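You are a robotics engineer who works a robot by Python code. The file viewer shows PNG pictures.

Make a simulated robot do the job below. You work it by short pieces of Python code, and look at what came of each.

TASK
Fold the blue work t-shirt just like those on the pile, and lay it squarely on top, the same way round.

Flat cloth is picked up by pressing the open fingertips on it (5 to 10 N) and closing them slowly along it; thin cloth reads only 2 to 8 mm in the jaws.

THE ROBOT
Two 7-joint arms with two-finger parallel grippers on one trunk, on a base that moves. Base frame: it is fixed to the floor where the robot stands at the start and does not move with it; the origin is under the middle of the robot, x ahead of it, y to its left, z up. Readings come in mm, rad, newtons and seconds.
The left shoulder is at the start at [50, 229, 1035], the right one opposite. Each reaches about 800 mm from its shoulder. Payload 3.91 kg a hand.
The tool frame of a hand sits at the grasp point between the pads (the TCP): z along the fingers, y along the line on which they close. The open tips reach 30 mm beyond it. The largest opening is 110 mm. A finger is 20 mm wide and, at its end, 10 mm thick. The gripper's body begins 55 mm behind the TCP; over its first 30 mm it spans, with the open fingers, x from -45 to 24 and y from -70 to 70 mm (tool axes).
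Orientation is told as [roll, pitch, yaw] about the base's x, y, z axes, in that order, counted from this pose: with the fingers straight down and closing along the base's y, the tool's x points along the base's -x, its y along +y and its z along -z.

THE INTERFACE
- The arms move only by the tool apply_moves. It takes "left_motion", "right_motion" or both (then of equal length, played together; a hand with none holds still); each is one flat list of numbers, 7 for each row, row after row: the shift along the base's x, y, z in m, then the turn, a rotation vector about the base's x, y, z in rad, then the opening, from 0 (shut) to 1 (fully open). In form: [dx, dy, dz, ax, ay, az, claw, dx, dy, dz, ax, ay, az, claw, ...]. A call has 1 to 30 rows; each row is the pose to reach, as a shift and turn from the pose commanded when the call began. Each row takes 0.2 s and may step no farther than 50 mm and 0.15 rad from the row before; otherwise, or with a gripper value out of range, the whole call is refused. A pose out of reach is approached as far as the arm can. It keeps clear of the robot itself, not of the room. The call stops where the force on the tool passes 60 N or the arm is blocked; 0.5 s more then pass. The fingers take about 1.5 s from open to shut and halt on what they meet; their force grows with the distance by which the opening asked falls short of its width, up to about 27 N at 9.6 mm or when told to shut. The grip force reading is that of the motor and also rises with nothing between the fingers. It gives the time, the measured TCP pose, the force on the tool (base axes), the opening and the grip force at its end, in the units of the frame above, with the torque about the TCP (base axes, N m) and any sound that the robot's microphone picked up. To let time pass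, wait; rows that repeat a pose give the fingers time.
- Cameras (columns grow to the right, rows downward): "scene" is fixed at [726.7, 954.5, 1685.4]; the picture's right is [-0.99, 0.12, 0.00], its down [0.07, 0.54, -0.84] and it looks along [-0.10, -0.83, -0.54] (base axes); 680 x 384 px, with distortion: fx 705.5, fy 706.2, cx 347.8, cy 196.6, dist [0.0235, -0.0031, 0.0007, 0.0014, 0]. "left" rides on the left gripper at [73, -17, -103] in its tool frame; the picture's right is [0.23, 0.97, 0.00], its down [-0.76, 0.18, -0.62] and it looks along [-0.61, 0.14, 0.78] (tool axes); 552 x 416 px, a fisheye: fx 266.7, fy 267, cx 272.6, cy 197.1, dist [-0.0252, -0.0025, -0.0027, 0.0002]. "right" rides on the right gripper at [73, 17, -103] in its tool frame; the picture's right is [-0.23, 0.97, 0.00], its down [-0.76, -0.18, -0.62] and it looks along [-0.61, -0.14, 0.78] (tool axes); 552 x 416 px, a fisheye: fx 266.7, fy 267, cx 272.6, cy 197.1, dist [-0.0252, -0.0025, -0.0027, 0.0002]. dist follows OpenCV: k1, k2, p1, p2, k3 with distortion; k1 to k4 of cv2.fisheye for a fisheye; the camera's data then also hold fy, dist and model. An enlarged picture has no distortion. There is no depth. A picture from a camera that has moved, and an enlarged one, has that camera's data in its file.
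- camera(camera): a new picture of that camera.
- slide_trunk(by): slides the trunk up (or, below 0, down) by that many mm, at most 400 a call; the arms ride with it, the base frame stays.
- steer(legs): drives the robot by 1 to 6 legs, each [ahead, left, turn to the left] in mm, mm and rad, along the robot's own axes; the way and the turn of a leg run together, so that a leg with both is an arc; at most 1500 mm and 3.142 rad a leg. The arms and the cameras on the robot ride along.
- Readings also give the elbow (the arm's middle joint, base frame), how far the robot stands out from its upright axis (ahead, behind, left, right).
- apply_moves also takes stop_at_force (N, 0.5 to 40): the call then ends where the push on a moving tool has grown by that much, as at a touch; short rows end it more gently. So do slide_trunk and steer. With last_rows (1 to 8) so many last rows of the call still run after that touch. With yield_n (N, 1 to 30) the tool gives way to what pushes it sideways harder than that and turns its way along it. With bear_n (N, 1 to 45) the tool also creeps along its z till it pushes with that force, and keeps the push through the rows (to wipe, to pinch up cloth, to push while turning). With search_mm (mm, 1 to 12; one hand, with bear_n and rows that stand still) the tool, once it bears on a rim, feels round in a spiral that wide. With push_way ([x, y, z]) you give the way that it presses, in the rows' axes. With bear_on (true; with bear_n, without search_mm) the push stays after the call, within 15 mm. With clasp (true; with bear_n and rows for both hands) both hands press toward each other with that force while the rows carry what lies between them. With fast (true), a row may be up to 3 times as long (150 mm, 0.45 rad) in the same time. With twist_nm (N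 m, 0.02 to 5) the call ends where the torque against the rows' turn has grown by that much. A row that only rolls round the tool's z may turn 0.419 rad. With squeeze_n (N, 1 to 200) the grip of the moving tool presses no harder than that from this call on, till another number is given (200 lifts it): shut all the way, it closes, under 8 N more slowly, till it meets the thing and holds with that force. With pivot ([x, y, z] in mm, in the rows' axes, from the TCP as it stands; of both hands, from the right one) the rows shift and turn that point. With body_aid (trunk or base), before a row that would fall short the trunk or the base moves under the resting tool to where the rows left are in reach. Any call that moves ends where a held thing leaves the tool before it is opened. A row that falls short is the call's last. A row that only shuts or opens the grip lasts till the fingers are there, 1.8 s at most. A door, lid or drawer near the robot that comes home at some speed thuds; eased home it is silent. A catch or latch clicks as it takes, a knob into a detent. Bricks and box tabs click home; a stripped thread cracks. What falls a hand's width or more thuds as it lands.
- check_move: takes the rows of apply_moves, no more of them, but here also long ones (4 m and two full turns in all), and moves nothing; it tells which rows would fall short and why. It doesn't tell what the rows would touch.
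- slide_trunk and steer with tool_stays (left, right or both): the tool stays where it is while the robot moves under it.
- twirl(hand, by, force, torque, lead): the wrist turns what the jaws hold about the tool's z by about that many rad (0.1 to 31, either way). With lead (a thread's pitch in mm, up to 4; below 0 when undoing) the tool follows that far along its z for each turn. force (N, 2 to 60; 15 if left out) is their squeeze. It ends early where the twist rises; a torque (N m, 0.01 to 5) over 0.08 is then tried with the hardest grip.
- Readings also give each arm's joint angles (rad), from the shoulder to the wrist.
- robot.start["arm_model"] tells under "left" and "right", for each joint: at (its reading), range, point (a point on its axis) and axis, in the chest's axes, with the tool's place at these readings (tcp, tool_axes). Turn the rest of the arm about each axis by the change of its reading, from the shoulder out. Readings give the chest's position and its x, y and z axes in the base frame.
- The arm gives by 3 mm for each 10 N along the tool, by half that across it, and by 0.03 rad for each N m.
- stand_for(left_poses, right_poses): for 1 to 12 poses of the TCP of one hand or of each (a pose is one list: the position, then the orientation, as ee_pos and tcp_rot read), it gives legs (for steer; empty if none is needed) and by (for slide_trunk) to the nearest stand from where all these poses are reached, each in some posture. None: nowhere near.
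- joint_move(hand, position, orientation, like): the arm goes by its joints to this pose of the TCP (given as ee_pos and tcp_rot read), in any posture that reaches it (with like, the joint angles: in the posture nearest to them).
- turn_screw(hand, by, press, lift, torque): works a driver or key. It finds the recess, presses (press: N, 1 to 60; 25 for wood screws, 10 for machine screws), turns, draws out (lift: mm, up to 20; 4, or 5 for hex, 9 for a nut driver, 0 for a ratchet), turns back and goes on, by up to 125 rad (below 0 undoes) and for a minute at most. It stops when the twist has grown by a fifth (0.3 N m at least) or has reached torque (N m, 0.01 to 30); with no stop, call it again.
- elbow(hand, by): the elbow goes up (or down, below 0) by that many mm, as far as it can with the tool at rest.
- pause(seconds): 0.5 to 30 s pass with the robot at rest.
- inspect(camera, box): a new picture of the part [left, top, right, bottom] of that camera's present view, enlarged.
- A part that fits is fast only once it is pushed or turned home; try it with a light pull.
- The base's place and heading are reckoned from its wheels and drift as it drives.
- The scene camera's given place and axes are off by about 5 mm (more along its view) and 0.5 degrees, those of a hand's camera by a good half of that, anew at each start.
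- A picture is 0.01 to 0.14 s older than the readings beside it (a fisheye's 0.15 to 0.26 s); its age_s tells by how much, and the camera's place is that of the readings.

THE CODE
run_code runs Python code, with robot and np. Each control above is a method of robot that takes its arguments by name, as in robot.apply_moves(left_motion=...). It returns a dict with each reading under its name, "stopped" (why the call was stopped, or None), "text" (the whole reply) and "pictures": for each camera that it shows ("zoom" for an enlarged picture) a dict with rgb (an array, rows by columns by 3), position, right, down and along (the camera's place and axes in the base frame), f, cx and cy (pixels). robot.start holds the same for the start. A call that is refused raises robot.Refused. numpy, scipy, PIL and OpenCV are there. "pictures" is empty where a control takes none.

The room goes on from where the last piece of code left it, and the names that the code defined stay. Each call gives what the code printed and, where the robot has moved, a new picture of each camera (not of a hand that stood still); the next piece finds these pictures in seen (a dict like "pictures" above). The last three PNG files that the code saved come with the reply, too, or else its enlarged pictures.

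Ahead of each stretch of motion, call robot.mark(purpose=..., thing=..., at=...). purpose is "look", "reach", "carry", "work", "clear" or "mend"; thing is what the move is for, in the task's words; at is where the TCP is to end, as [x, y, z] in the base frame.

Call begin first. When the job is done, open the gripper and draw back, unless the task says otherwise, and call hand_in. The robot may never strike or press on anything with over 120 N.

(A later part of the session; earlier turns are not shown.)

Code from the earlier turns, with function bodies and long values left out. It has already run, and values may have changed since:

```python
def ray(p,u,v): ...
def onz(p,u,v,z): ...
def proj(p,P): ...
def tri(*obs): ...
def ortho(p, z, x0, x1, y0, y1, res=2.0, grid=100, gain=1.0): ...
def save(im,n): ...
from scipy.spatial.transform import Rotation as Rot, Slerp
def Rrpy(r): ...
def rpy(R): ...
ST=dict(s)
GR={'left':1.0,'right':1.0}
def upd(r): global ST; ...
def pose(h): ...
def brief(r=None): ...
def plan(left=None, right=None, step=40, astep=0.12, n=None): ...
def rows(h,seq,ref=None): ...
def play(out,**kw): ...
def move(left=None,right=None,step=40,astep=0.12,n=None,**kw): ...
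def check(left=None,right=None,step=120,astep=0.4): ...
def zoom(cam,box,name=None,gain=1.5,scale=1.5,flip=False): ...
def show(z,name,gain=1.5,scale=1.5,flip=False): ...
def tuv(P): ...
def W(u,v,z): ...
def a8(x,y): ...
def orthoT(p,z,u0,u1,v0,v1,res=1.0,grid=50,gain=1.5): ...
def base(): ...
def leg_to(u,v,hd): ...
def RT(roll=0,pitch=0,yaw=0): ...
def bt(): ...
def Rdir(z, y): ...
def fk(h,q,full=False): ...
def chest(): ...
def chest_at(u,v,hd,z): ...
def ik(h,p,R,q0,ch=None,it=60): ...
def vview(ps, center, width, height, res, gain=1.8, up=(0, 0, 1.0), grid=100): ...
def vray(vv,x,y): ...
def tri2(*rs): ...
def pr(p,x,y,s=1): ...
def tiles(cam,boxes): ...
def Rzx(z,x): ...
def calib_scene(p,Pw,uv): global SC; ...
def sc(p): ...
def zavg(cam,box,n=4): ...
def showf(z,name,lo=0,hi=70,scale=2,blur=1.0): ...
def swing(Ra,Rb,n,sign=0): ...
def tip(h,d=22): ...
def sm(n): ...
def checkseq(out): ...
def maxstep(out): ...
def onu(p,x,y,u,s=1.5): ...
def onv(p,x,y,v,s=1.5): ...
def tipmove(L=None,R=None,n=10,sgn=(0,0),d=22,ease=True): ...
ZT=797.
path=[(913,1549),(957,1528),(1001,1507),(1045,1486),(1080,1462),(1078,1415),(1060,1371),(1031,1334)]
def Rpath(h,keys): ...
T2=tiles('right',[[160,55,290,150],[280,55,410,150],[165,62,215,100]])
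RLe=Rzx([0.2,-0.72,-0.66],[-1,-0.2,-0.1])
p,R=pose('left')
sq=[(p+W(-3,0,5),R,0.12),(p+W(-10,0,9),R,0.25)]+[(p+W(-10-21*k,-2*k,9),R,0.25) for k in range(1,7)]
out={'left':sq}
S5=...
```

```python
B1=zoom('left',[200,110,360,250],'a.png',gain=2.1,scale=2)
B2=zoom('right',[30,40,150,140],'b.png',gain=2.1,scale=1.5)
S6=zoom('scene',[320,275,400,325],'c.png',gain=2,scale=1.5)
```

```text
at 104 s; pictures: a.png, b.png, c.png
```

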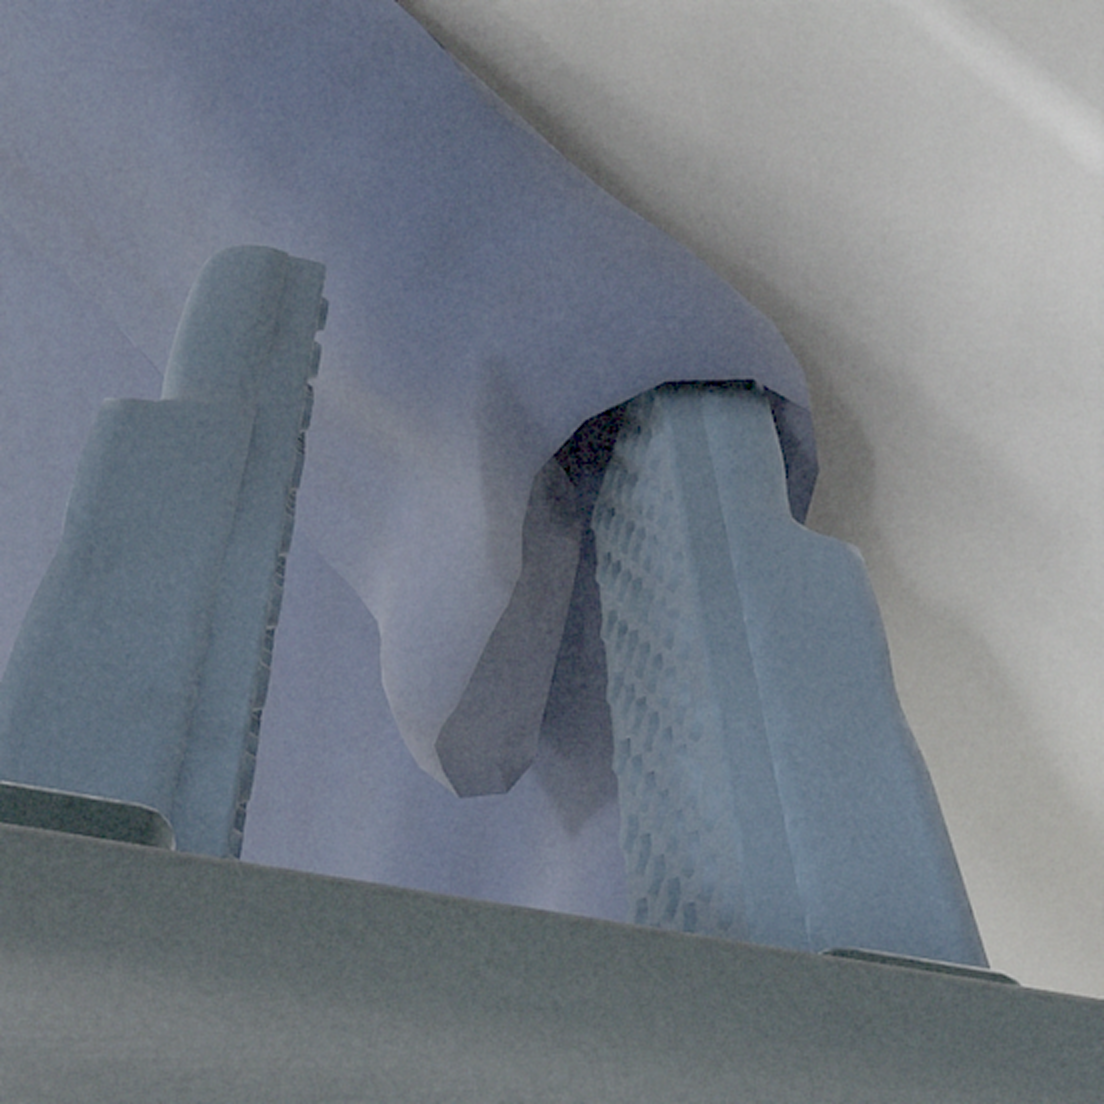

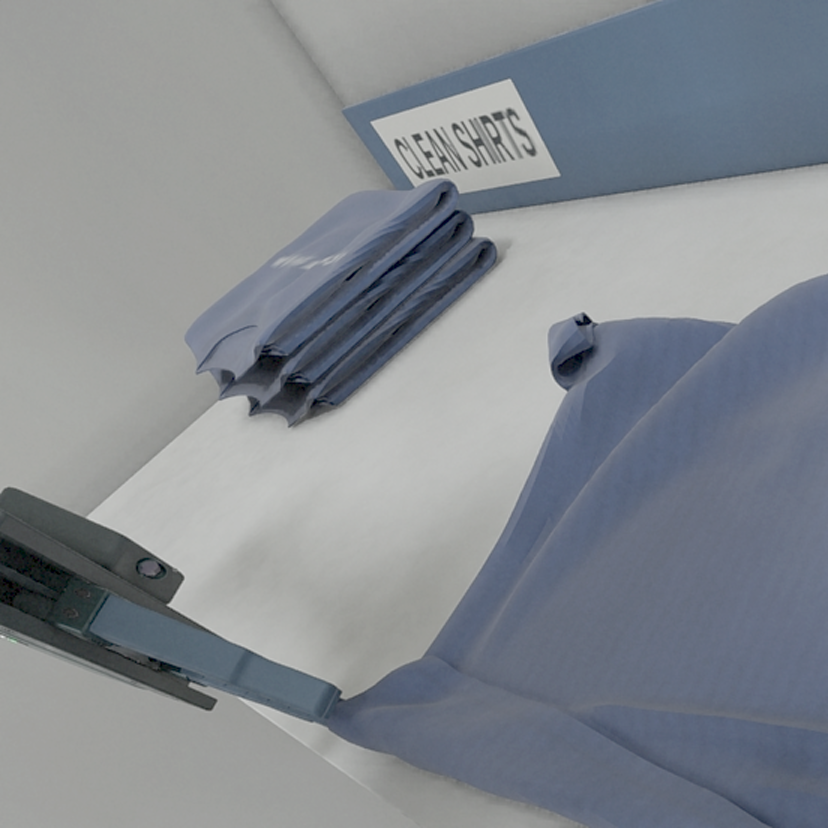

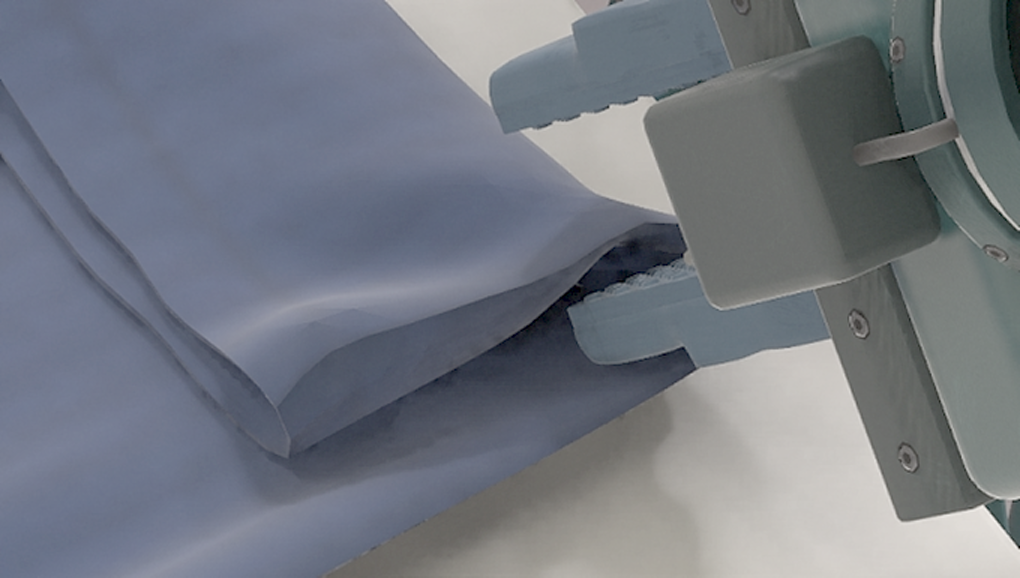

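```python
Q=sc(S6);p,R=pose('left');w=ST['left_grip_width']/2
print('tip corners in scene',[ (proj(Q,p+R@np.array([sx,sy*w,30]))*1.5).round() for sy in(-1,1) for sx in (-10,10)])
for nm,qa,qb in [('B low',(460,797),(290,457)),('B low2',(510,792),(290,457)),('B top',(437,745),(278,405)),('seam low',(556,457),(578,282)),('arch',(662,383),(650,224))]:
    X,e=tri((B1,qa[0]/2,qa[1]/2),(Q,qb[0]/1.5,qb[1]/1.5));print(nm,tuv(X).round(),e)
print(tuv(p+R@np.array([0,w+5,30])))
```

```text
tip corners in scene [array([502., 139.]), array([600.,  99.]), array([562., 302.]), array([659., 261.])]
B low [ 581. -186.  817.] [6.0, 6.0]
B low2 [ 580. -185.  814.] [3.2, 3.2]
B top [ 578. -193.  818.] [4.0, 4.0]
seam low [ 526. -191.  824.] [3.0, 3.0]
arch [ 512. -188.  827.] [2.1, 2.1]
[ 519.91729739 -184.69315606  816.58431737]
at 104 s; pictures: none, as the robot has not moved
```

```python
p,R=pose('left')
RB_=RT(0,0,np.radians(215))
Rs,tw=swing(R,RB_,16,-1);print(tw)
p1=p-R[:,2]*28;p2=W(570,-196,890)
sq=[(p-R[:,2]*14,R,0.25),(p1,R,0.25)]
for i,f in enumerate(sm(16)):
    sq.append((p1+(p2-p1)*f+np.array([0,0,30*np.sin(np.pi*f)]),Rs[i],0.25+0.11*f))
out={'left':sq};maxstep(out)
if checkseq(out):
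    robot.mark(purpose='reach',thing='the second hem corner of the t-shirt',at=list(W(570,-196,838)))
    play(out,fast=True);bt();print(ST['left_joint angles'])
    B4=zoom('left',[180,30,380,230],'a.png',gain=2.1,scale=2)
    S6=zoom('scene',[310,255,400,325],'c.png',gain=2,scale=1.5)
```

```text
-3.6037076981003766
left 18 max step 14.0 0.231
left hand would fall short: row 16, 17, 18 (row 16: joint 7 at its end (1 is at the shoulder); short by 3.0 mm and 2.513 rad; another posture of the arm reaches the last pose; with body_aid the robot looks for a place from which the rows are in reach)
at 104 s; pictures: scene
```

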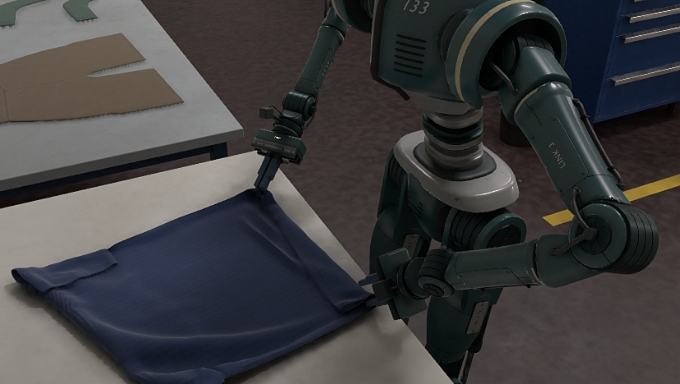

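```python
def rows(h,seq,ref=None):
    p,R=ref or pose(h);o=[];last=np.zeros(3)
    for q,Q,g in seq:
        rv=Rot.from_matrix(Q@R.T).as_rotvec();a=np.linalg.norm(rv)
        if a>1e-6:
            alt=rv*(a-2*np.pi)/a
            if np.linalg.norm(alt-last)<np.linalg.norm(rv-last): rv=alt
        last=rv
        o+=list((q-p)/1000)+list(rv)+[float(np.clip(g,0,1))]
    return [float(x) for x in o]
if checkseq(out):
    robot.mark(purpose='reach',thing='the second hem corner of the t-shirt',at=list(W(570,-196,838)))
    play(out,fast=True);bt();print(ST['left_joint angles'])
    B4=zoom('left',[180,30,380,230],'a.png',gain=2.1,scale=2)
    S6=zoom('scene',[310,255,400,325],'c.png',gain=2,scale=1.5)
```

```text
every row is in reach
t 108.3 stop None base uv [ 280. -332.] hd -0.005 chest z 1275.1 out [360.0, 300.0, 470.0, 580.0]
  left [ 569.6 -195.9  889.7] [ 0.    0.01 -2.53] F [-0.7 -0.1 -0.2] w 39.3 gf 0.0 elbow [ 435.   70. 1037.]
  right [ 555.8 -606.9  861.9] [ 0.    0.98 -2.49] F [0.4 0.4 0.2] w 3.4 gf 26.2 elbow [ 238. -833. 1159.]
[0.363, 0.641, -0.995, 2.166, -2.487, 1.765, 1.754]
at 108 s; pictures: scene, left, a.png, c.png
```

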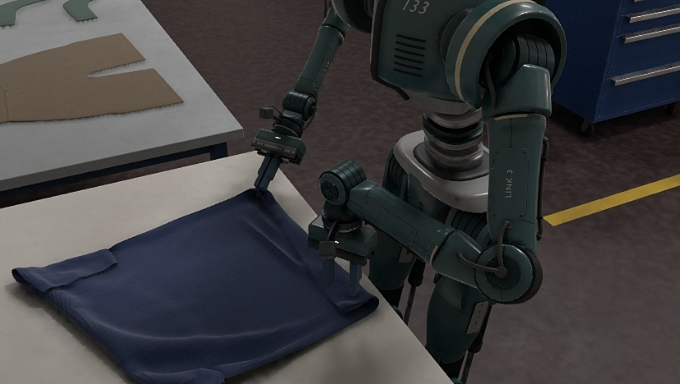

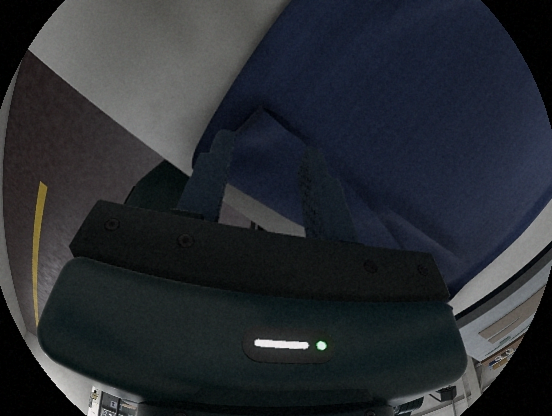

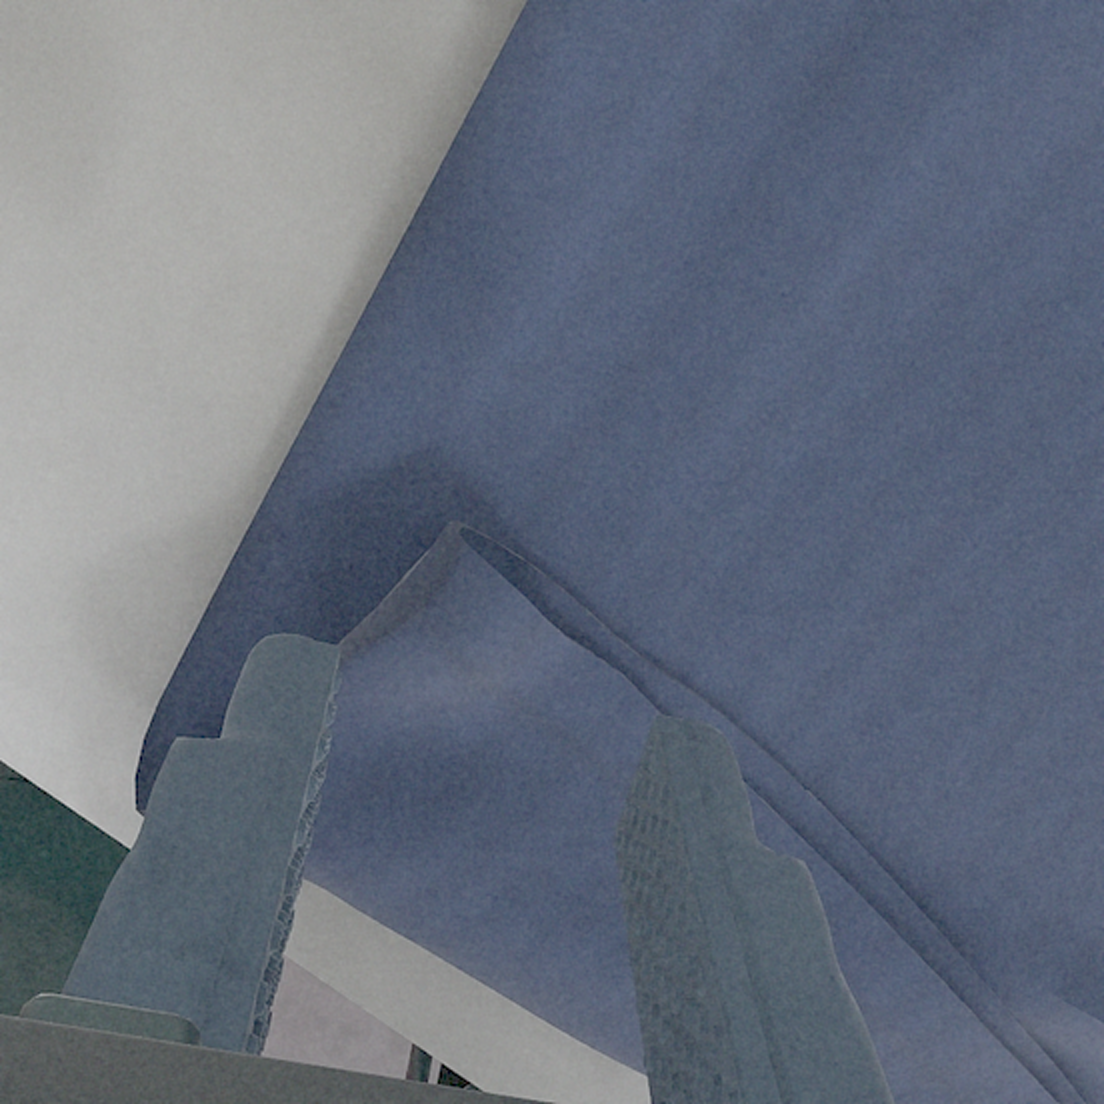

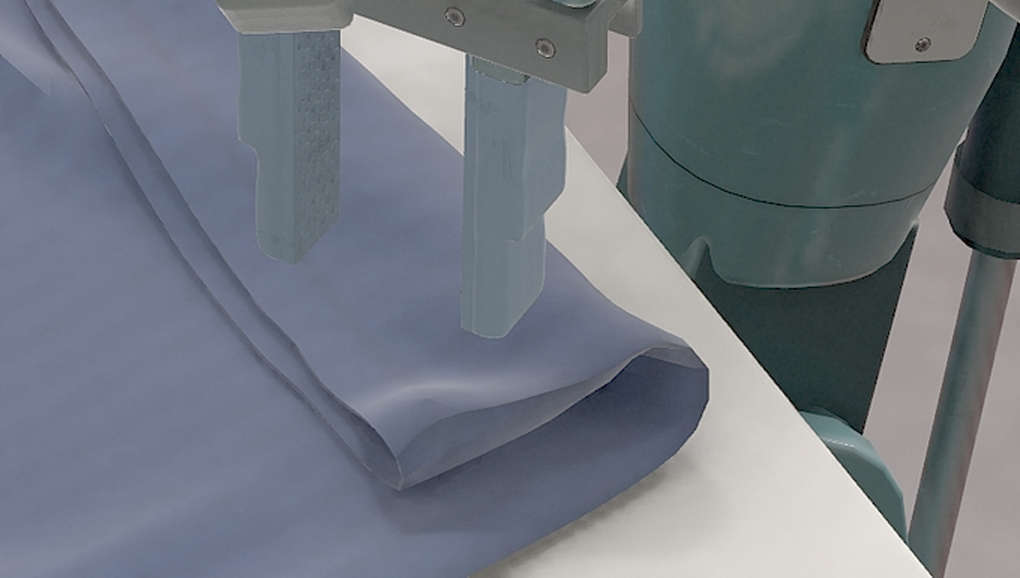

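```python
Q=sc(S6);p,R=pose('left');w=ST['left_grip_width']/2
print('tip corners in scene',[ (proj(Q,p+R@np.array([sx,sy*w,30]))*1.5).round() for sy in(-1,1) for sx in (-10,10)])
print('tip corners in left',[ (proj(B4,p+R@np.array([sx,sy*w,30]))*2).round() for sy in(-1,1) for sx in (-10,10)])
for nm,qa,qb in [('B',(455,521),(402,489)),('B top',(463,540),(398,455)),('hem top',(565,633),(295,343)),('hem low',(655,665),(255,350)),('fold low',(140,810),(695,425))]:
    X,e=tri((B4,qa[0]/2,qa[1]/2),(Q,qb[0]/1.5,qb[1]/1.5));print(nm,tuv(X).round(),e)
X,e=tri((B4,455/2,521/2),(B1,508/2,792/2));print(tuv(X).round(),e)
X,e=tri((B4,455/2,521/2),(B1,460/2,797/2));print(tuv(X).round(),e)
save(orthoT(B4,812,490,650,-290,-130,res=0.2,grid=10,gain=2.1),'a.png')
```

```text
tip corners in scene [array([509., 276.]), array([465., 330.]), array([351., 219.]), array([305., 271.])]
tip corners in left [array([336., 796.]), array([359., 658.]), array([621., 851.]), array([667., 724.])]
B [ 577. -181.  813.] [1.6, 1.6]
B top [ 578. -181.  823.] [1.3, 1.3]
hem top [ 591. -193.  852.] [6.0, 6.0]
hem low [ 593. -212.  834.] [5.4, 5.4]
fold low [ 502. -179.  809.] [6.1, 6.1]
[ 576. -182.  819.] [3.3, 3.3]
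[ 576. -183.  824.] [5.1, 5.1]
at 108 s; pictures: a.png
```

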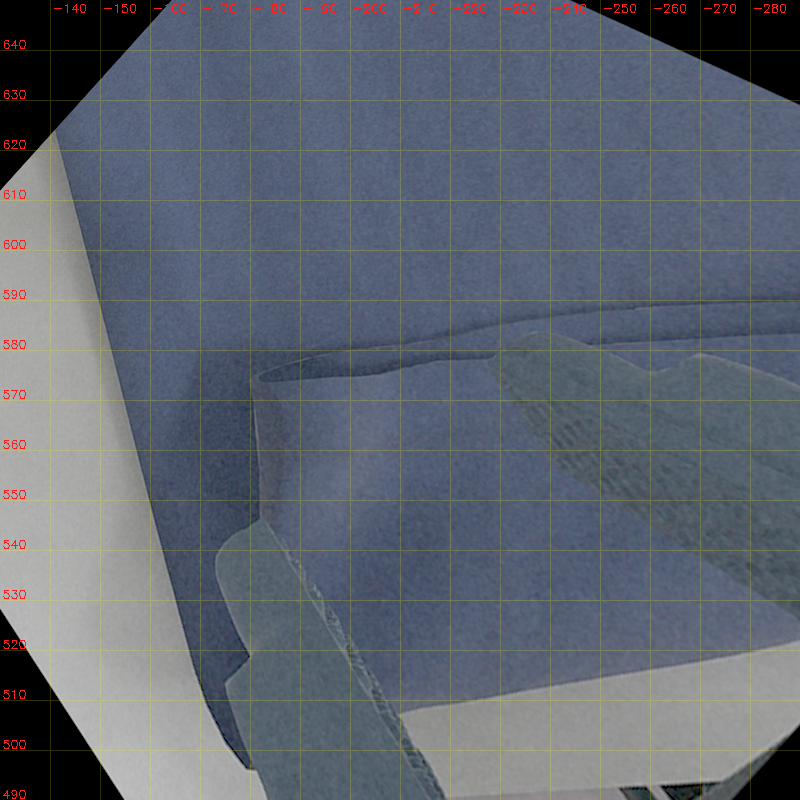

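```python
robot.mark(purpose='reach',thing='the second hem corner of the t-shirt',at=list(W(564,-193,837)))
move(left=[(W(564,-193,837),None,0.55)],step=14)
B5=zoom('left',[180,80,380,240],'a.png',gain=2.3,scale=1.5)
move(left=[(W(564,-193,837),None,0.0)],n=1);bt()
move(left=[(W(566,-190,885),None,0.0)],step=16);bt()
S6=zoom('scene',[290,245,400,325],'c.png',gain=2,scale=1.5)
```

```text
t 114.8 stop None base uv [ 280. -332.] hd -0.005 chest z 1275.1 out [360.0, 300.0, 470.0, 580.0]
  left [ 564.4 -193.5  837.3] [ 0.    0.01 -2.53] F [-0.  -0.7  0.5] w 3.1 gf 10.7 elbow [ 419.   70. 1031.]
  right [ 555.9 -606.9  862. ] [ 0.    0.98 -2.49] F [0.5 0.2 0.1] w 3.4 gf 26.8 elbow [ 238. -833. 1159.]
t 115.8 stop None base uv [ 280. -332.] hd -0.005 chest z 1275.1 out [360.0, 300.0, 480.0, 580.0]
  left [ 565.9 -189.3  885.1] [ 0.    0.01 -2.53] F [-0.1 -0.3 -0.4] w 3.1 gf 10.6 elbow [ 429.   76. 1040.]
  right [ 555.9 -606.9  862. ] [ 0.    0.98 -2.49] F [0.5 0.3 0.1] w 3.4 gf 27.4 elbow [ 238. -833. 1159.]
at 116 s; pictures: scene, left, a.png, c.png
```

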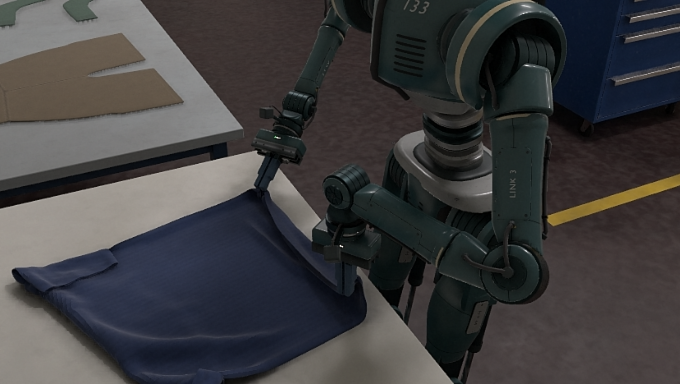

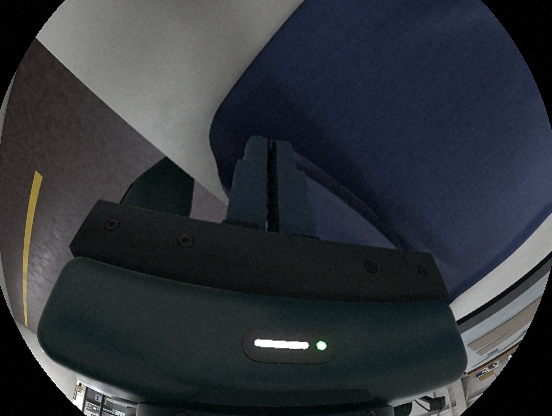

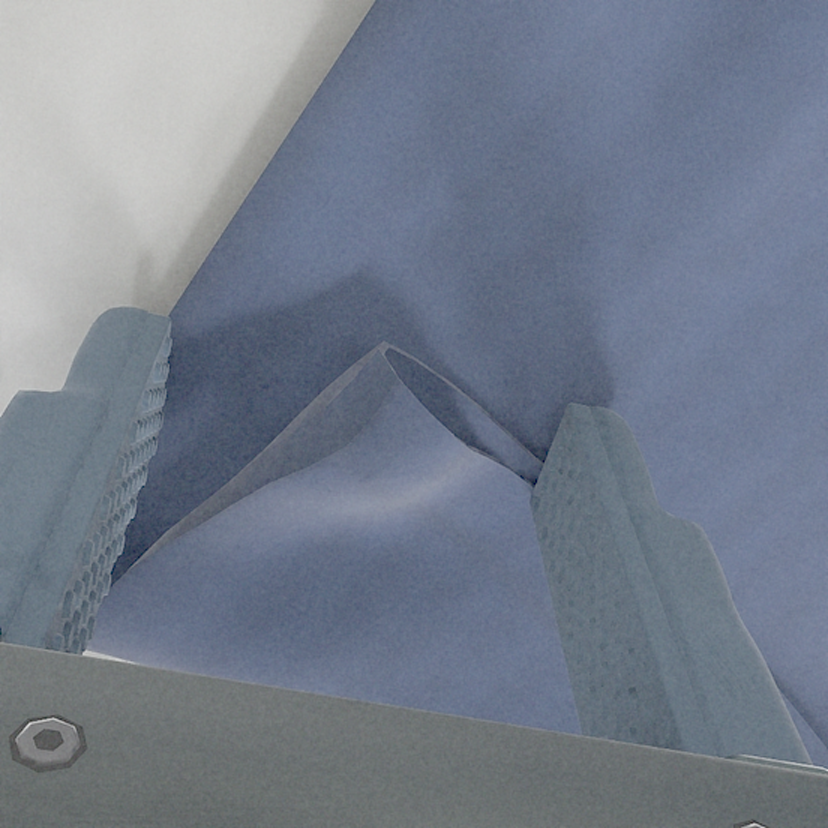

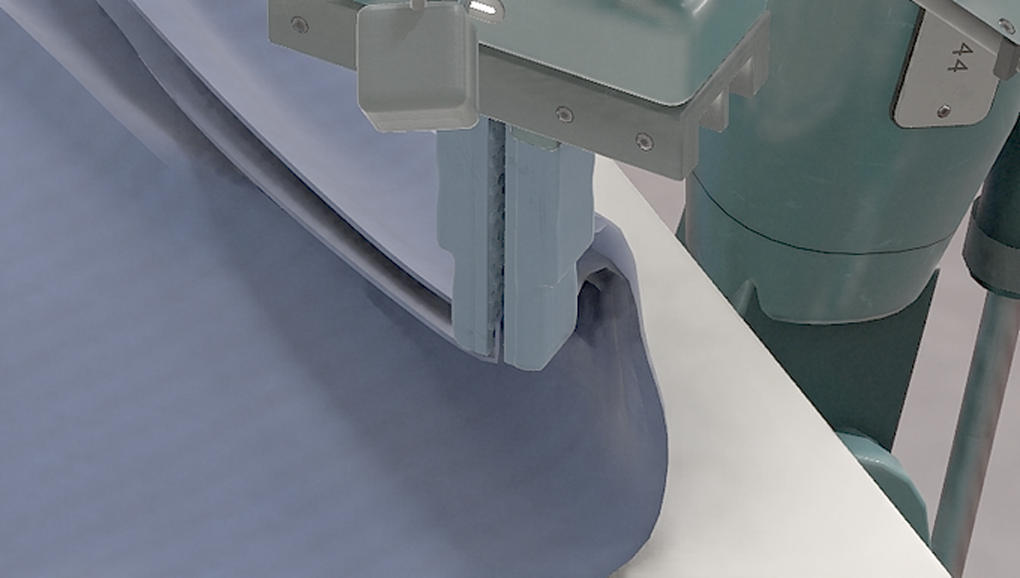

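```python
bt(); print(GR,ST['left_joint angles'],ST['right_joint angles'])
print(tuv(tip('left')),tuv(tip('right')),np.linalg.norm(tip('left')-tip('right')))
S6=zoom('scene',[200,150,420,330],'a.png',gain=2,scale=1.8)
B2=zoom('right',[30,10,130,90],'b.png',gain=2.1,scale=1.5)
```

```text
t 115.8 stop None base uv [ 280. -332.] hd -0.005 chest z 1275.1 out [360.0, 300.0, 480.0, 580.0]
  left [ 565.9 -189.3  885.1] [ 0.    0.01 -2.53] F [-0.1 -0.3 -0.4] w 3.1 gf 10.6 elbow [ 429.   76. 1040.]
  right [ 555.9 -606.9  862. ] [ 0.    0.98 -2.49] F [0.5 0.3 0.1] w 3.4 gf 27.4 elbow [ 238. -833. 1159.]
{'left': np.float64(0.0), 'right': np.float64(0.0)} [0.342, 0.665, -0.99, 2.173, -2.492, 1.742, 1.745] [-0.785, 1.098, -0.218, 2.039, -2.606, -0.044, 0.068]
[ 566.01227169 -189.23988862  863.100319  ] [ 570.39816787 -595.86004454  849.72739257] 406.8636410931048
at 116 s; pictures: a.png, b.png
```

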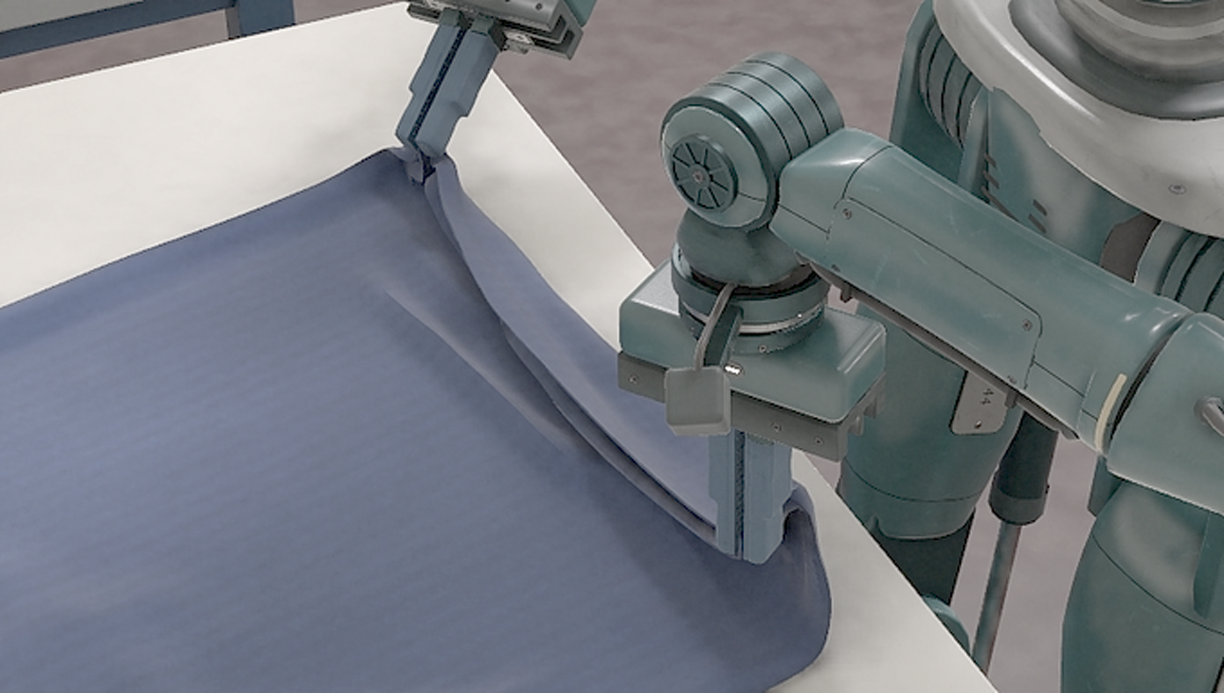

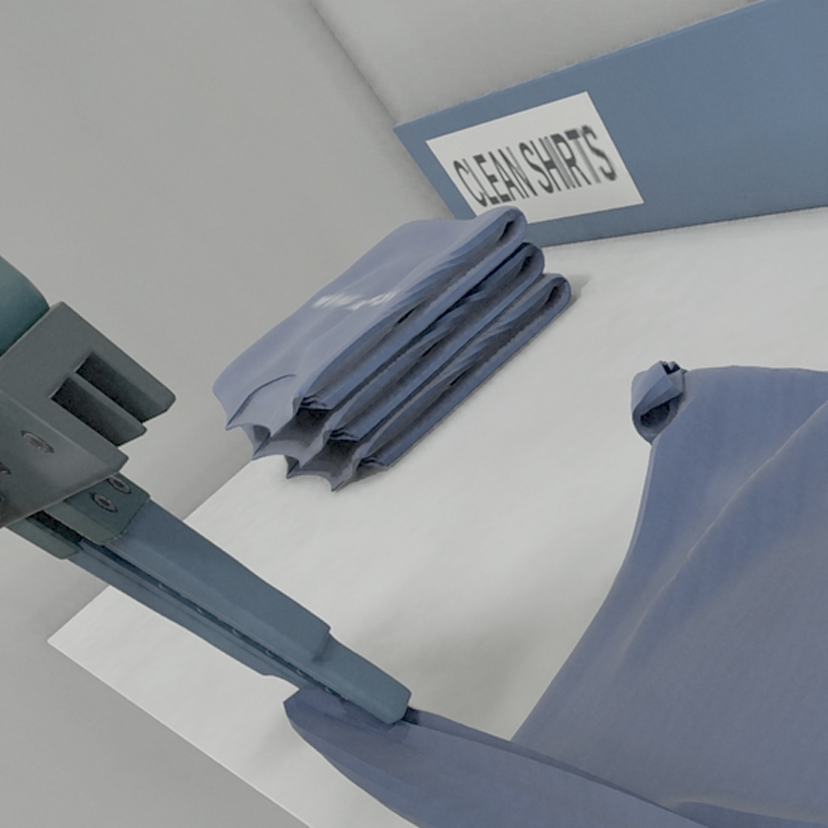

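```python
n=24
RRh=Rzx([0.88,0.33,-0.25],[0,0,1]);RLh=Rzx([0.88,-0.33,-0.25],[0,0,1])
Rr,t1=swing(pose('right')[1],RRh,n);Rl,t2=swing(pose('left')[1],RLh,n);print(t1,t2)
a0=tuv(tip('right'));b0=tuv(tip('left'));VC=-390
a1=np.array([850,VC-209,1570]);b1=np.array([850,VC+209,1570])
seqR=[];seqL=[]
for i,f in enumerate(sm(n)):
    k=np.array([min(1,f*1.5)**0.9,min(1,f*2),f])
    seqR.append((W(*(a0+(a1-a0)*k))-22*Rr[i][:,2],Rr[i],0));seqL.append((W(*(b0+(b1-b0)*k))-22*Rl[i][:,2],Rl[i],0))
out={'left':seqL,'right':seqR};maxstep(out)
if checkseq(out):
    robot.mark(purpose='mend',thing='lift the t-shirt by both hem corners to free the tucked collar',at=list(seqL[-1][0]))
    play(out);upd(robot.pause(seconds=1.0));bt();print(ST['left_joint angles'],ST['right_joint angles'])
    S5=zoom('scene',[0,0,320,340],'b.png',gain=1.9,scale=1.5)
```

```text
0.12625605536194684 0.9649483029537611
left 24 max step 42.3 0.068
right 24 max step 43.5 0.018
every row is in reach
t 122.3 stop None base uv [ 280. -332.] hd -0.005 chest z 1275.1 out [580.0, 300.0, 440.0, 510.0]
  left [ 830.3 -174.2 1575.2] [0.   1.31 2.79] F [ 0.7 -0.2 -0.9] w 3.4 gf 10.7 elbow [ 596.   34. 1367.]
  right [ 829.9 -606.1 1575.1] [-0.02  1.31 -2.8 ] F [ 0.1  0.9 -0.7] w 3.4 gf 27.0 elbow [ 409. -770. 1489.]
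[1.85, 0.499, -0.688, 1.482, -2.143, 1.475, 0.445] [-0.302, 2.351, 0.827, 1.4, -0.949, 0.686, 0.112]
at 123 s; pictures: scene, right, left, b.png
```

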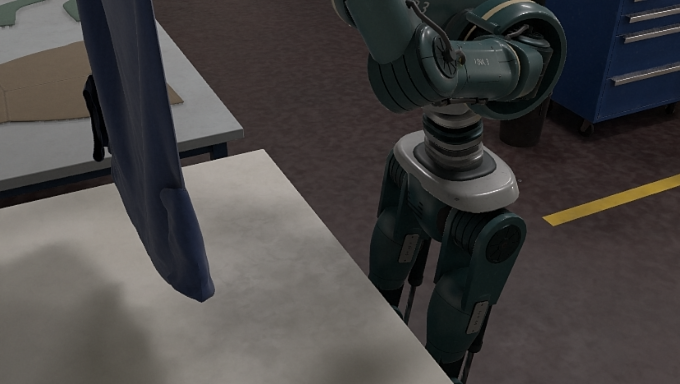

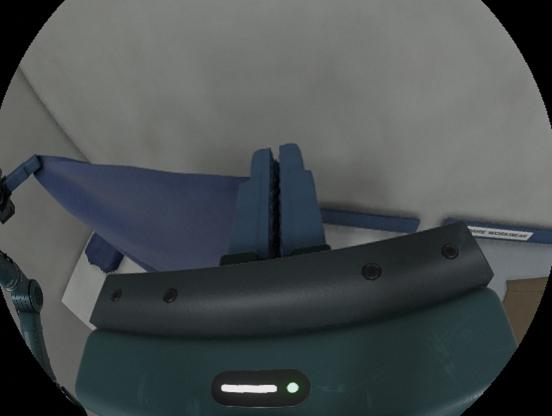

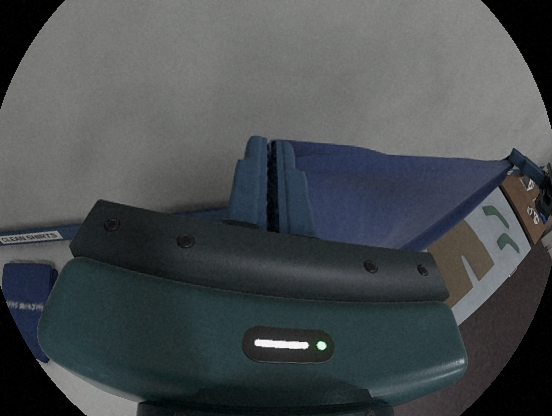

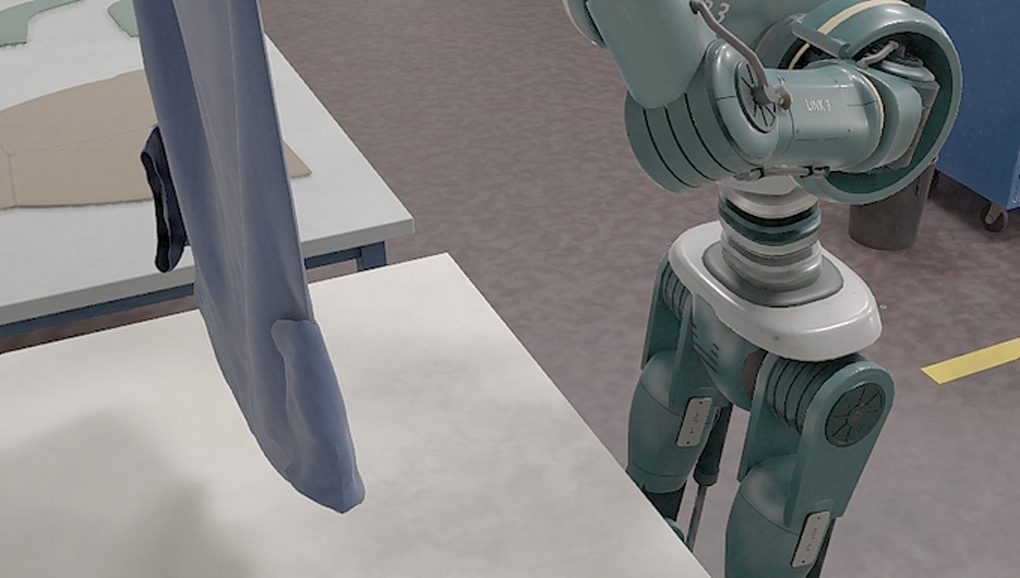

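```python
Q=sc(S5)
for nm,q in [('a',(195,295)),('b',(215,352)),('c',(232,390)),('d',(252,432)),('e',(280,475))]: print(nm,[onu(Q,*q,u) for u in (835,850,865)])
for nm,q in [('L sleeve bottom',(343,512)),('L armpit',(312,320))]: print(nm,[onv(Q,*q,v) for v in (-180,-150,-120)])
for nm,q in [('R cuff top',(165,272)),('R armpit',(158,127))]: print(nm,[onv(Q,*q,v) for v in (-630,-600,-570)])
def chain(path,start,L=680,mu=0.35,N=24,tail=1.5,drag=1.8e-3,rail=1240):
    dt=0.002;l=L/N;x=np.stack([np.full(N+1,float(start[0])),start[1]-l*np.arange(N+1)],1);v=np.zeros_like(x)
    P=np.array([start]+list(path),float);T=np.arange(len(P))*0.2;h=P[0].copy();hv=np.zeros(2);log=[];touch=None
    w=np.ones(N+1);w[0]=0
    for k in range(int((T[-1]+tail)/dt)):
        t=k*dt;aim=np.array([np.interp(t,T,P[:,0]),np.interp(t,T,P[:,1])]);om=10
        hv+=dt*(om*om*(aim-h)-2*om*hv);h=h+dt*hv
        tg=np.gradient(x,axis=0);tg/=np.linalg.norm(tg,axis=1)[:,None];nn=np.stack([-tg[:,1],tg[:,0]],1);vn=(v*nn).sum(1)
        v+=dt*(np.array([0,-9810.])-nn*(drag*vn*abs(vn)+0.3*vn)[:,None]);y=x+dt*v;y[0]=h
        pen=np.maximum(0,ZT+3-y[:,1]);y[:,1]+=pen;dx=y[:,0]-x[:,0];y[:,0]-=np.sign(dx)*np.minimum(abs(dx),mu*pen)*w
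        for it in range(2):
            d=y[1:]-y[:-1];dl=np.linalg.norm(d,axis=1);d/=dl[:,None]
            A=np.diag(w[:-1]+w[1:]+1e-6);o=-(d[:-1]*d[1:]).sum(1);A+=np.diag(o,1)+np.diag(o,-1)
            lam=np.linalg.solve(A,dl-l);y[:-1]+=(w[:-1]*lam)[:,None]*d;y[1:]-=(w[1:]*lam)[:,None]*d
        y[:,1]=np.maximum(y[:,1],ZT+3);y[:,0]=np.minimum(y[:,0],rail)
        v=(y-x)/dt;x=y
        if touch is None and x[-1,1]<ZT+4: touch=(round(t,2),round(x[-1,0]),round(v[-1,0]),round(h[0]))
        if k%100==0: log.append(x.copy())
    return touch,x,log
for L in (640,680,720):
    tc,x,log=chain(path,(870,1570),L);print(L,tc,x[-1].round(),x[:,0].max().round())
```

```text
a [array([ 835., -982.,  739.]), array([ 850., -827.,  827.]), array([ 865., -673.,  916.])]
b [array([ 835., -865.,  706.]), array([ 850., -722.,  797.]), array([ 865., -578.,  889.])]
c [array([ 835., -749.,  713.]), array([ 850., -616.,  804.]), array([ 865., -484.,  895.])]
d [array([ 835., -621.,  729.]), array([ 850., -501.,  818.]), array([ 865., -380.,  908.])]
e [array([ 835., -446.,  789.]), array([ 850., -342.,  873.]), array([ 865., -237.,  957.])]
L sleeve bottom [array([ 823., -180.,  940.]), array([ 829., -150.,  966.]), array([ 835., -120.,  993.])]
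L armpit [array([ 826., -180., 1151.]), array([ 832., -150., 1170.]), array([ 838., -120., 1189.])]
R cuff top [array([ 897., -630.,  979.]), array([ 899., -600.,  995.]), array([ 901., -570., 1012.])]
R armpit [array([ 872., -630., 1155.]), array([ 875., -600., 1167.]), array([ 878., -570., 1180.])]
640 (1.28, 1127, 209, 1073) [1137.  800.] 1163.0
680 (1.04, 1058, 333, 1050) [1073.  800.] 1158.0
720 (0.7, 913, 410, 979) [991. 800.] 1119.0
at 123 s; pictures: none, as the robot has not moved
```

```python
def mk(fw,desc):
    p=list(fw)+list(desc);u,z=p[-1]
    while z>1075: u-=32;z-=34;p.append((u,z))
    return p
cands={
'A':mk([(899,1568),(948,1566),(997,1564),(1046,1562),(1070,1555)],[(1074,1525),(1072,1480),(1055,1436),(1028,1398)]),
'B':mk([(899,1568),(948,1566),(997,1564),(1046,1562),(1068,1545)],[(1074,1500),(1066,1453),(1042,1412)]),
'C':mk([(899,1568),(948,1566),(997,1564),(1046,1562),(1068,1560)],[(1070,1550),(1074,1505),(1066,1458),(1042,1417)]),
}
for k,pth in cands.items():
    for L in (665,690,715):
        tc,x,log=chain(pth,(850,1570),L,tail=1.0);print(k,L,tc,x[-1].round(),x[:,0].max().round(),pth[-1])
```

```text
A 665 (1.67, 1104, -383, 1063) [1101.  800.] 1101.0 (708, 1058)
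A 690 (1.57, 1145, -227, 1069) [1138.  800.] 1138.0 (708, 1058)
A 715 (1.45, 1161, 31, 1071) [1183.  800.] 1183.0 (708, 1058)
B 665 (1.56, 1136, -266, 1063) [1129.  800.] 1129.0 (722, 1072)
B 690 (1.46, 1157, -24, 1068) [1166.  800.] 1166.0 (722, 1072)
B 715 (1.33, 1146, 211, 1068) [1202.  800.] 1202.0 (722, 1072)
code60:12: RuntimeWarning: invalid value encountered in divide
  tg=np.gradient(x,axis=0);tg/=np.linalg.norm(tg,axis=1)[:,None];nn=np.stack([-tg[:,1],tg[:,0]],1);vn=(v*nn).sum(1)
C 665 (1.77, 1063, -321, 1063) [nan nan] nan (690, 1043)
C 690 (1.66, 1113, -386, 1069) [1110.  800.] 1110.0 (690, 1043)
C 715 (1.56, 1150, -192, 1071) [1149.  800.] 1149.0 (690, 1043)
at 123 s; pictures: none, as the robot has not moved
```

```python
cands={
'D':mk([(910,1568),(990,1565),(1066,1560)],[(1070,1556),(1074,1525),(1070,1465),(1045,1415)]),
'E':mk([(920,1568),(1000,1565),(1066,1560)],[(1070,1550),(1074,1505),(1066,1450),(1040,1405)]),
'F':mk([(905,1568),(965,1565),(1025,1562),(1068,1558)],[(1072,1540),(1074,1490),(1060,1440),(1034,1402)]),
}
for k,pth in cands.items():
    for L in (665,690,715):
        tc,x,log=chain(pth,(850,1570),L,tail=1.0);print(k,L,tc,x[-1].round(),x[:,0].max().round(),pth[-1])
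```

```text
D 665 (1.43, 1161, -404, 1061) [1111.  800.] 1111.0 (725, 1075)
D 690 (1.35, 1195, -290, 1067) [1161.  800.] 1161.0 (725, 1075)
D 715 (1.26, 1213, -11, 1071) [1199.  800.] 1199.0 (725, 1075)
E 665 (1.38, 1170, -369, 1062) [1121.  800.] 1121.0 (720, 1065)
E 690 (1.29, 1201, -192, 1067) [1168.  800.] 1168.0 (720, 1065)
E 715 (1.19, 1204, 187, 1070) [1206.  800.] 1206.0 (720, 1065)
F 665 (1.52, 1146, -390, 1063) [1112.  800.] 1112.0 (714, 1062)
F 690 (1.43, 1178, -147, 1068) [1161.  800.] 1161.0 (714, 1062)
F 715 (1.31, 1179, 150, 1071) [1201.  800.] 1201.0 (714, 1062)
at 123 s; pictures: none, as the robot has not moved
```

```python
path=cands['E'];n=len(path)
Rr=Rpath('right',[(Rzx([0.98,0.13,0.12],[0,0,1]),3),(Rzx([0.98,0.13,0.08],[0,0,1]),2),(Rzx([0.8,0.42,-0.4],[0,0,1]),n-5)])
Rl=Rpath('left',[(Rzx([0.98,-0.17,0.12],[0,0,1]),3),(Rzx([0.98,-0.17,0.08],[0,0,1]),2),(Rzx([0.8,-0.42,-0.4],[0,0,1]),n-5)])
seqR=[(W(u,VC-209,z)-22*Rr[i][:,2],Rr[i],0) for i,(u,z) in enumerate(path)]
seqL=[(W(u,VC+209,z)-22*Rl[i][:,2],Rl[i],0) for i,(u,z) in enumerate(path)]
out={'left':seqL,'right':seqR};maxstep(out)
if checkseq(out):
    robot.mark(purpose='work',thing='lay the t-shirt flat, front down',at=list(seqL[-1][0]))
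    t0=ST['clock'];play(out,fast=True);bt();print(n,ST['left_joint angles'],ST['right_joint angles'])
```

```text
left 17 max step 79.7 0.14
right 17 max step 79.6 0.148
right hand would fall short: row 3, 4, 5, 6, 14, 15, 16, 17 (row 3: joint 2 at its end (1 is at the shoulder); short by 45.0 mm and 0.087 rad; another posture of the arm reaches the last pose; with body_aid the robot looks for a place from which the rows are in reach)
at 125 s; pictures: scene
```

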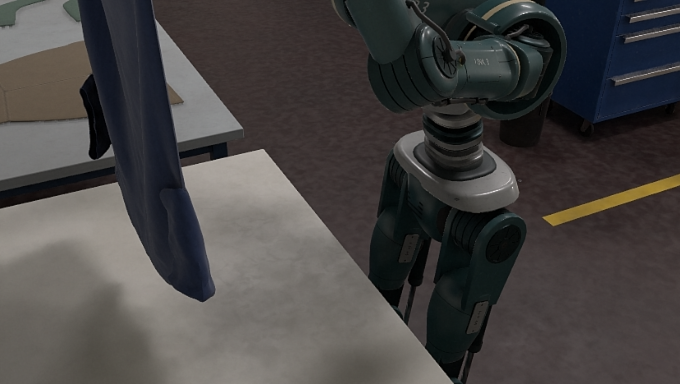

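```python
def chk(h,keys,step=130,astep=0.4):
    out=plan(**{h:keys},step=step,astep=astep)
    return robot.check_move(**{h+'_motion':rows(h,out[h])})['text']
Rfar=Rzx([0.98,0.13,0.12],[0,0,1]);far=(W(1066,VC-209,1560)-22*Rfar[:,2],Rfar,0)
Rst=Rzx([0.88,0.33,0.0],[0,0,1]);st=(W(850,VC-209,1570)-22*Rst[:,2],Rst,0)
for tp,zz in [((690,-660,1510),(0.87,0.33,0.17)),((660,-660,1500),(0.85,0.4,0.35)),((640,-680,1500),(0.8,0.45,0.4)),((700,-700,1500),(0.85,0.3,0.4)),((640,-640,1500),(0.7,0.55,0.45)),((680,-620,1500),(0.7,0.55,0.45)),((620,-700,1490),(0.8,0.3,0.5))]:
    Rm=Rzx(zz,[0,0,1]);mid=(W(*tp)-22*Rm[:,2],Rm,0)
    wr=tuv(mid[0]-190*Rm[:,2]);print(tp,round(np.linalg.norm(wr-np.array([330,-871,1275]))),chk('right',[mid,st,far],step=45,astep=0.15)[:120])
```

```text
(690, -660, 1510) 291 right hand would fall short: row 15 (row 15: joint 2 at its end (1 is at the shoulder); short by 38.0 mm and 0.052 rad; 
(660, -660, 1500) 248 every row is in reach
(640, -680, 1500) 220 every row is in reach
(700, -700, 1500) 256 every row is in reach
(640, -640, 1500) 236 every row is in reach
(680, -620, 1500) 274 right hand would fall short: row 16 (row 16: joint 2 at its end (1 is at the shoulder); short by 38.0 mm and 0.052 rad; 
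(620, -700, 1490) 193 every row is in reach
at 125 s; pictures: scene
```

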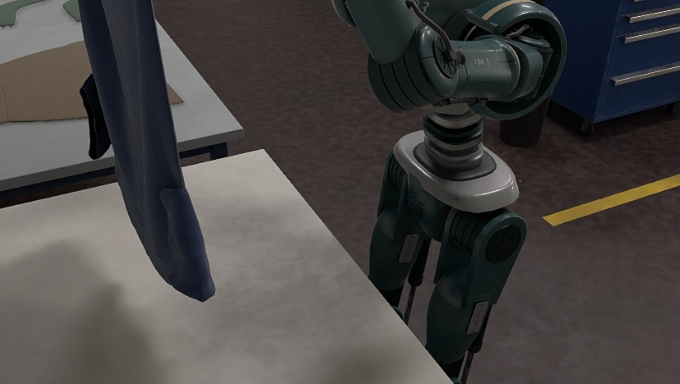

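```python
Rm=Rzx([0.85,0.3,0.45],[0,0,1]);RstL=Rzx([0.9,-0.3,0.0],[0,0,1]);RmL=Rzx([0.85,-0.45,0.0],[0,0,1])
def tp(u,v,z,R,g=0): return (W(u,v,z)-22*R[:,2],R,g)
a=dict(right=[tp(695,-695,1510,Rm),tp(850,VC-209,1570,Rst)],left=[tp(695,-283,1510,RmL),tp(850,VC+209,1570,RstL)])
out=plan(**a,step=45,astep=0.14,n=7);maxstep(out)
o2={'right':out['right']+[far],'left':out['left']+[tp(1066,VC+209,1560,Rzx([0.98,-0.17,0.12],[0,0,1]))]}
if checkseq(o2):
    robot.mark(purpose='mend',thing='backswing with the t-shirt to regain reach',at=list(out['right'][-1][0]))
    play(out);upd(robot.pause(seconds=1.5));bt();print(ST['left_joint angles'],ST['right_joint angles'])
```

```text
left 14 max step 27.8 0.041
right 14 max step 27.9 0.103
every row is in reach
t 129.9 stop None base uv [ 280. -332.] hd -0.005 chest z 1274.9 out [580.0, 300.0, 460.0, 460.0]
  left [ 828.9 -173.7 1569.9] [ 0.2   1.56 -3.26] F [ 0.4 -0.1 -0.9] w 3.1 gf 10.5 elbow [ 597.   52. 1325.]
  right [ 829.4 -606.8 1570. ] [ 2.33  1.57 -0.46] F [-0.3  1.  -0.6] w 3.4 gf 26.8 elbow [ 357. -726. 1536.]
[1.698, 0.562, -0.656, 1.696, -2.349, 1.283, 0.569] [-0.038, 2.56, 0.241, 1.613, -2.534, -0.148, 1.962]
at 130 s; pictures: scene, right, left
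```

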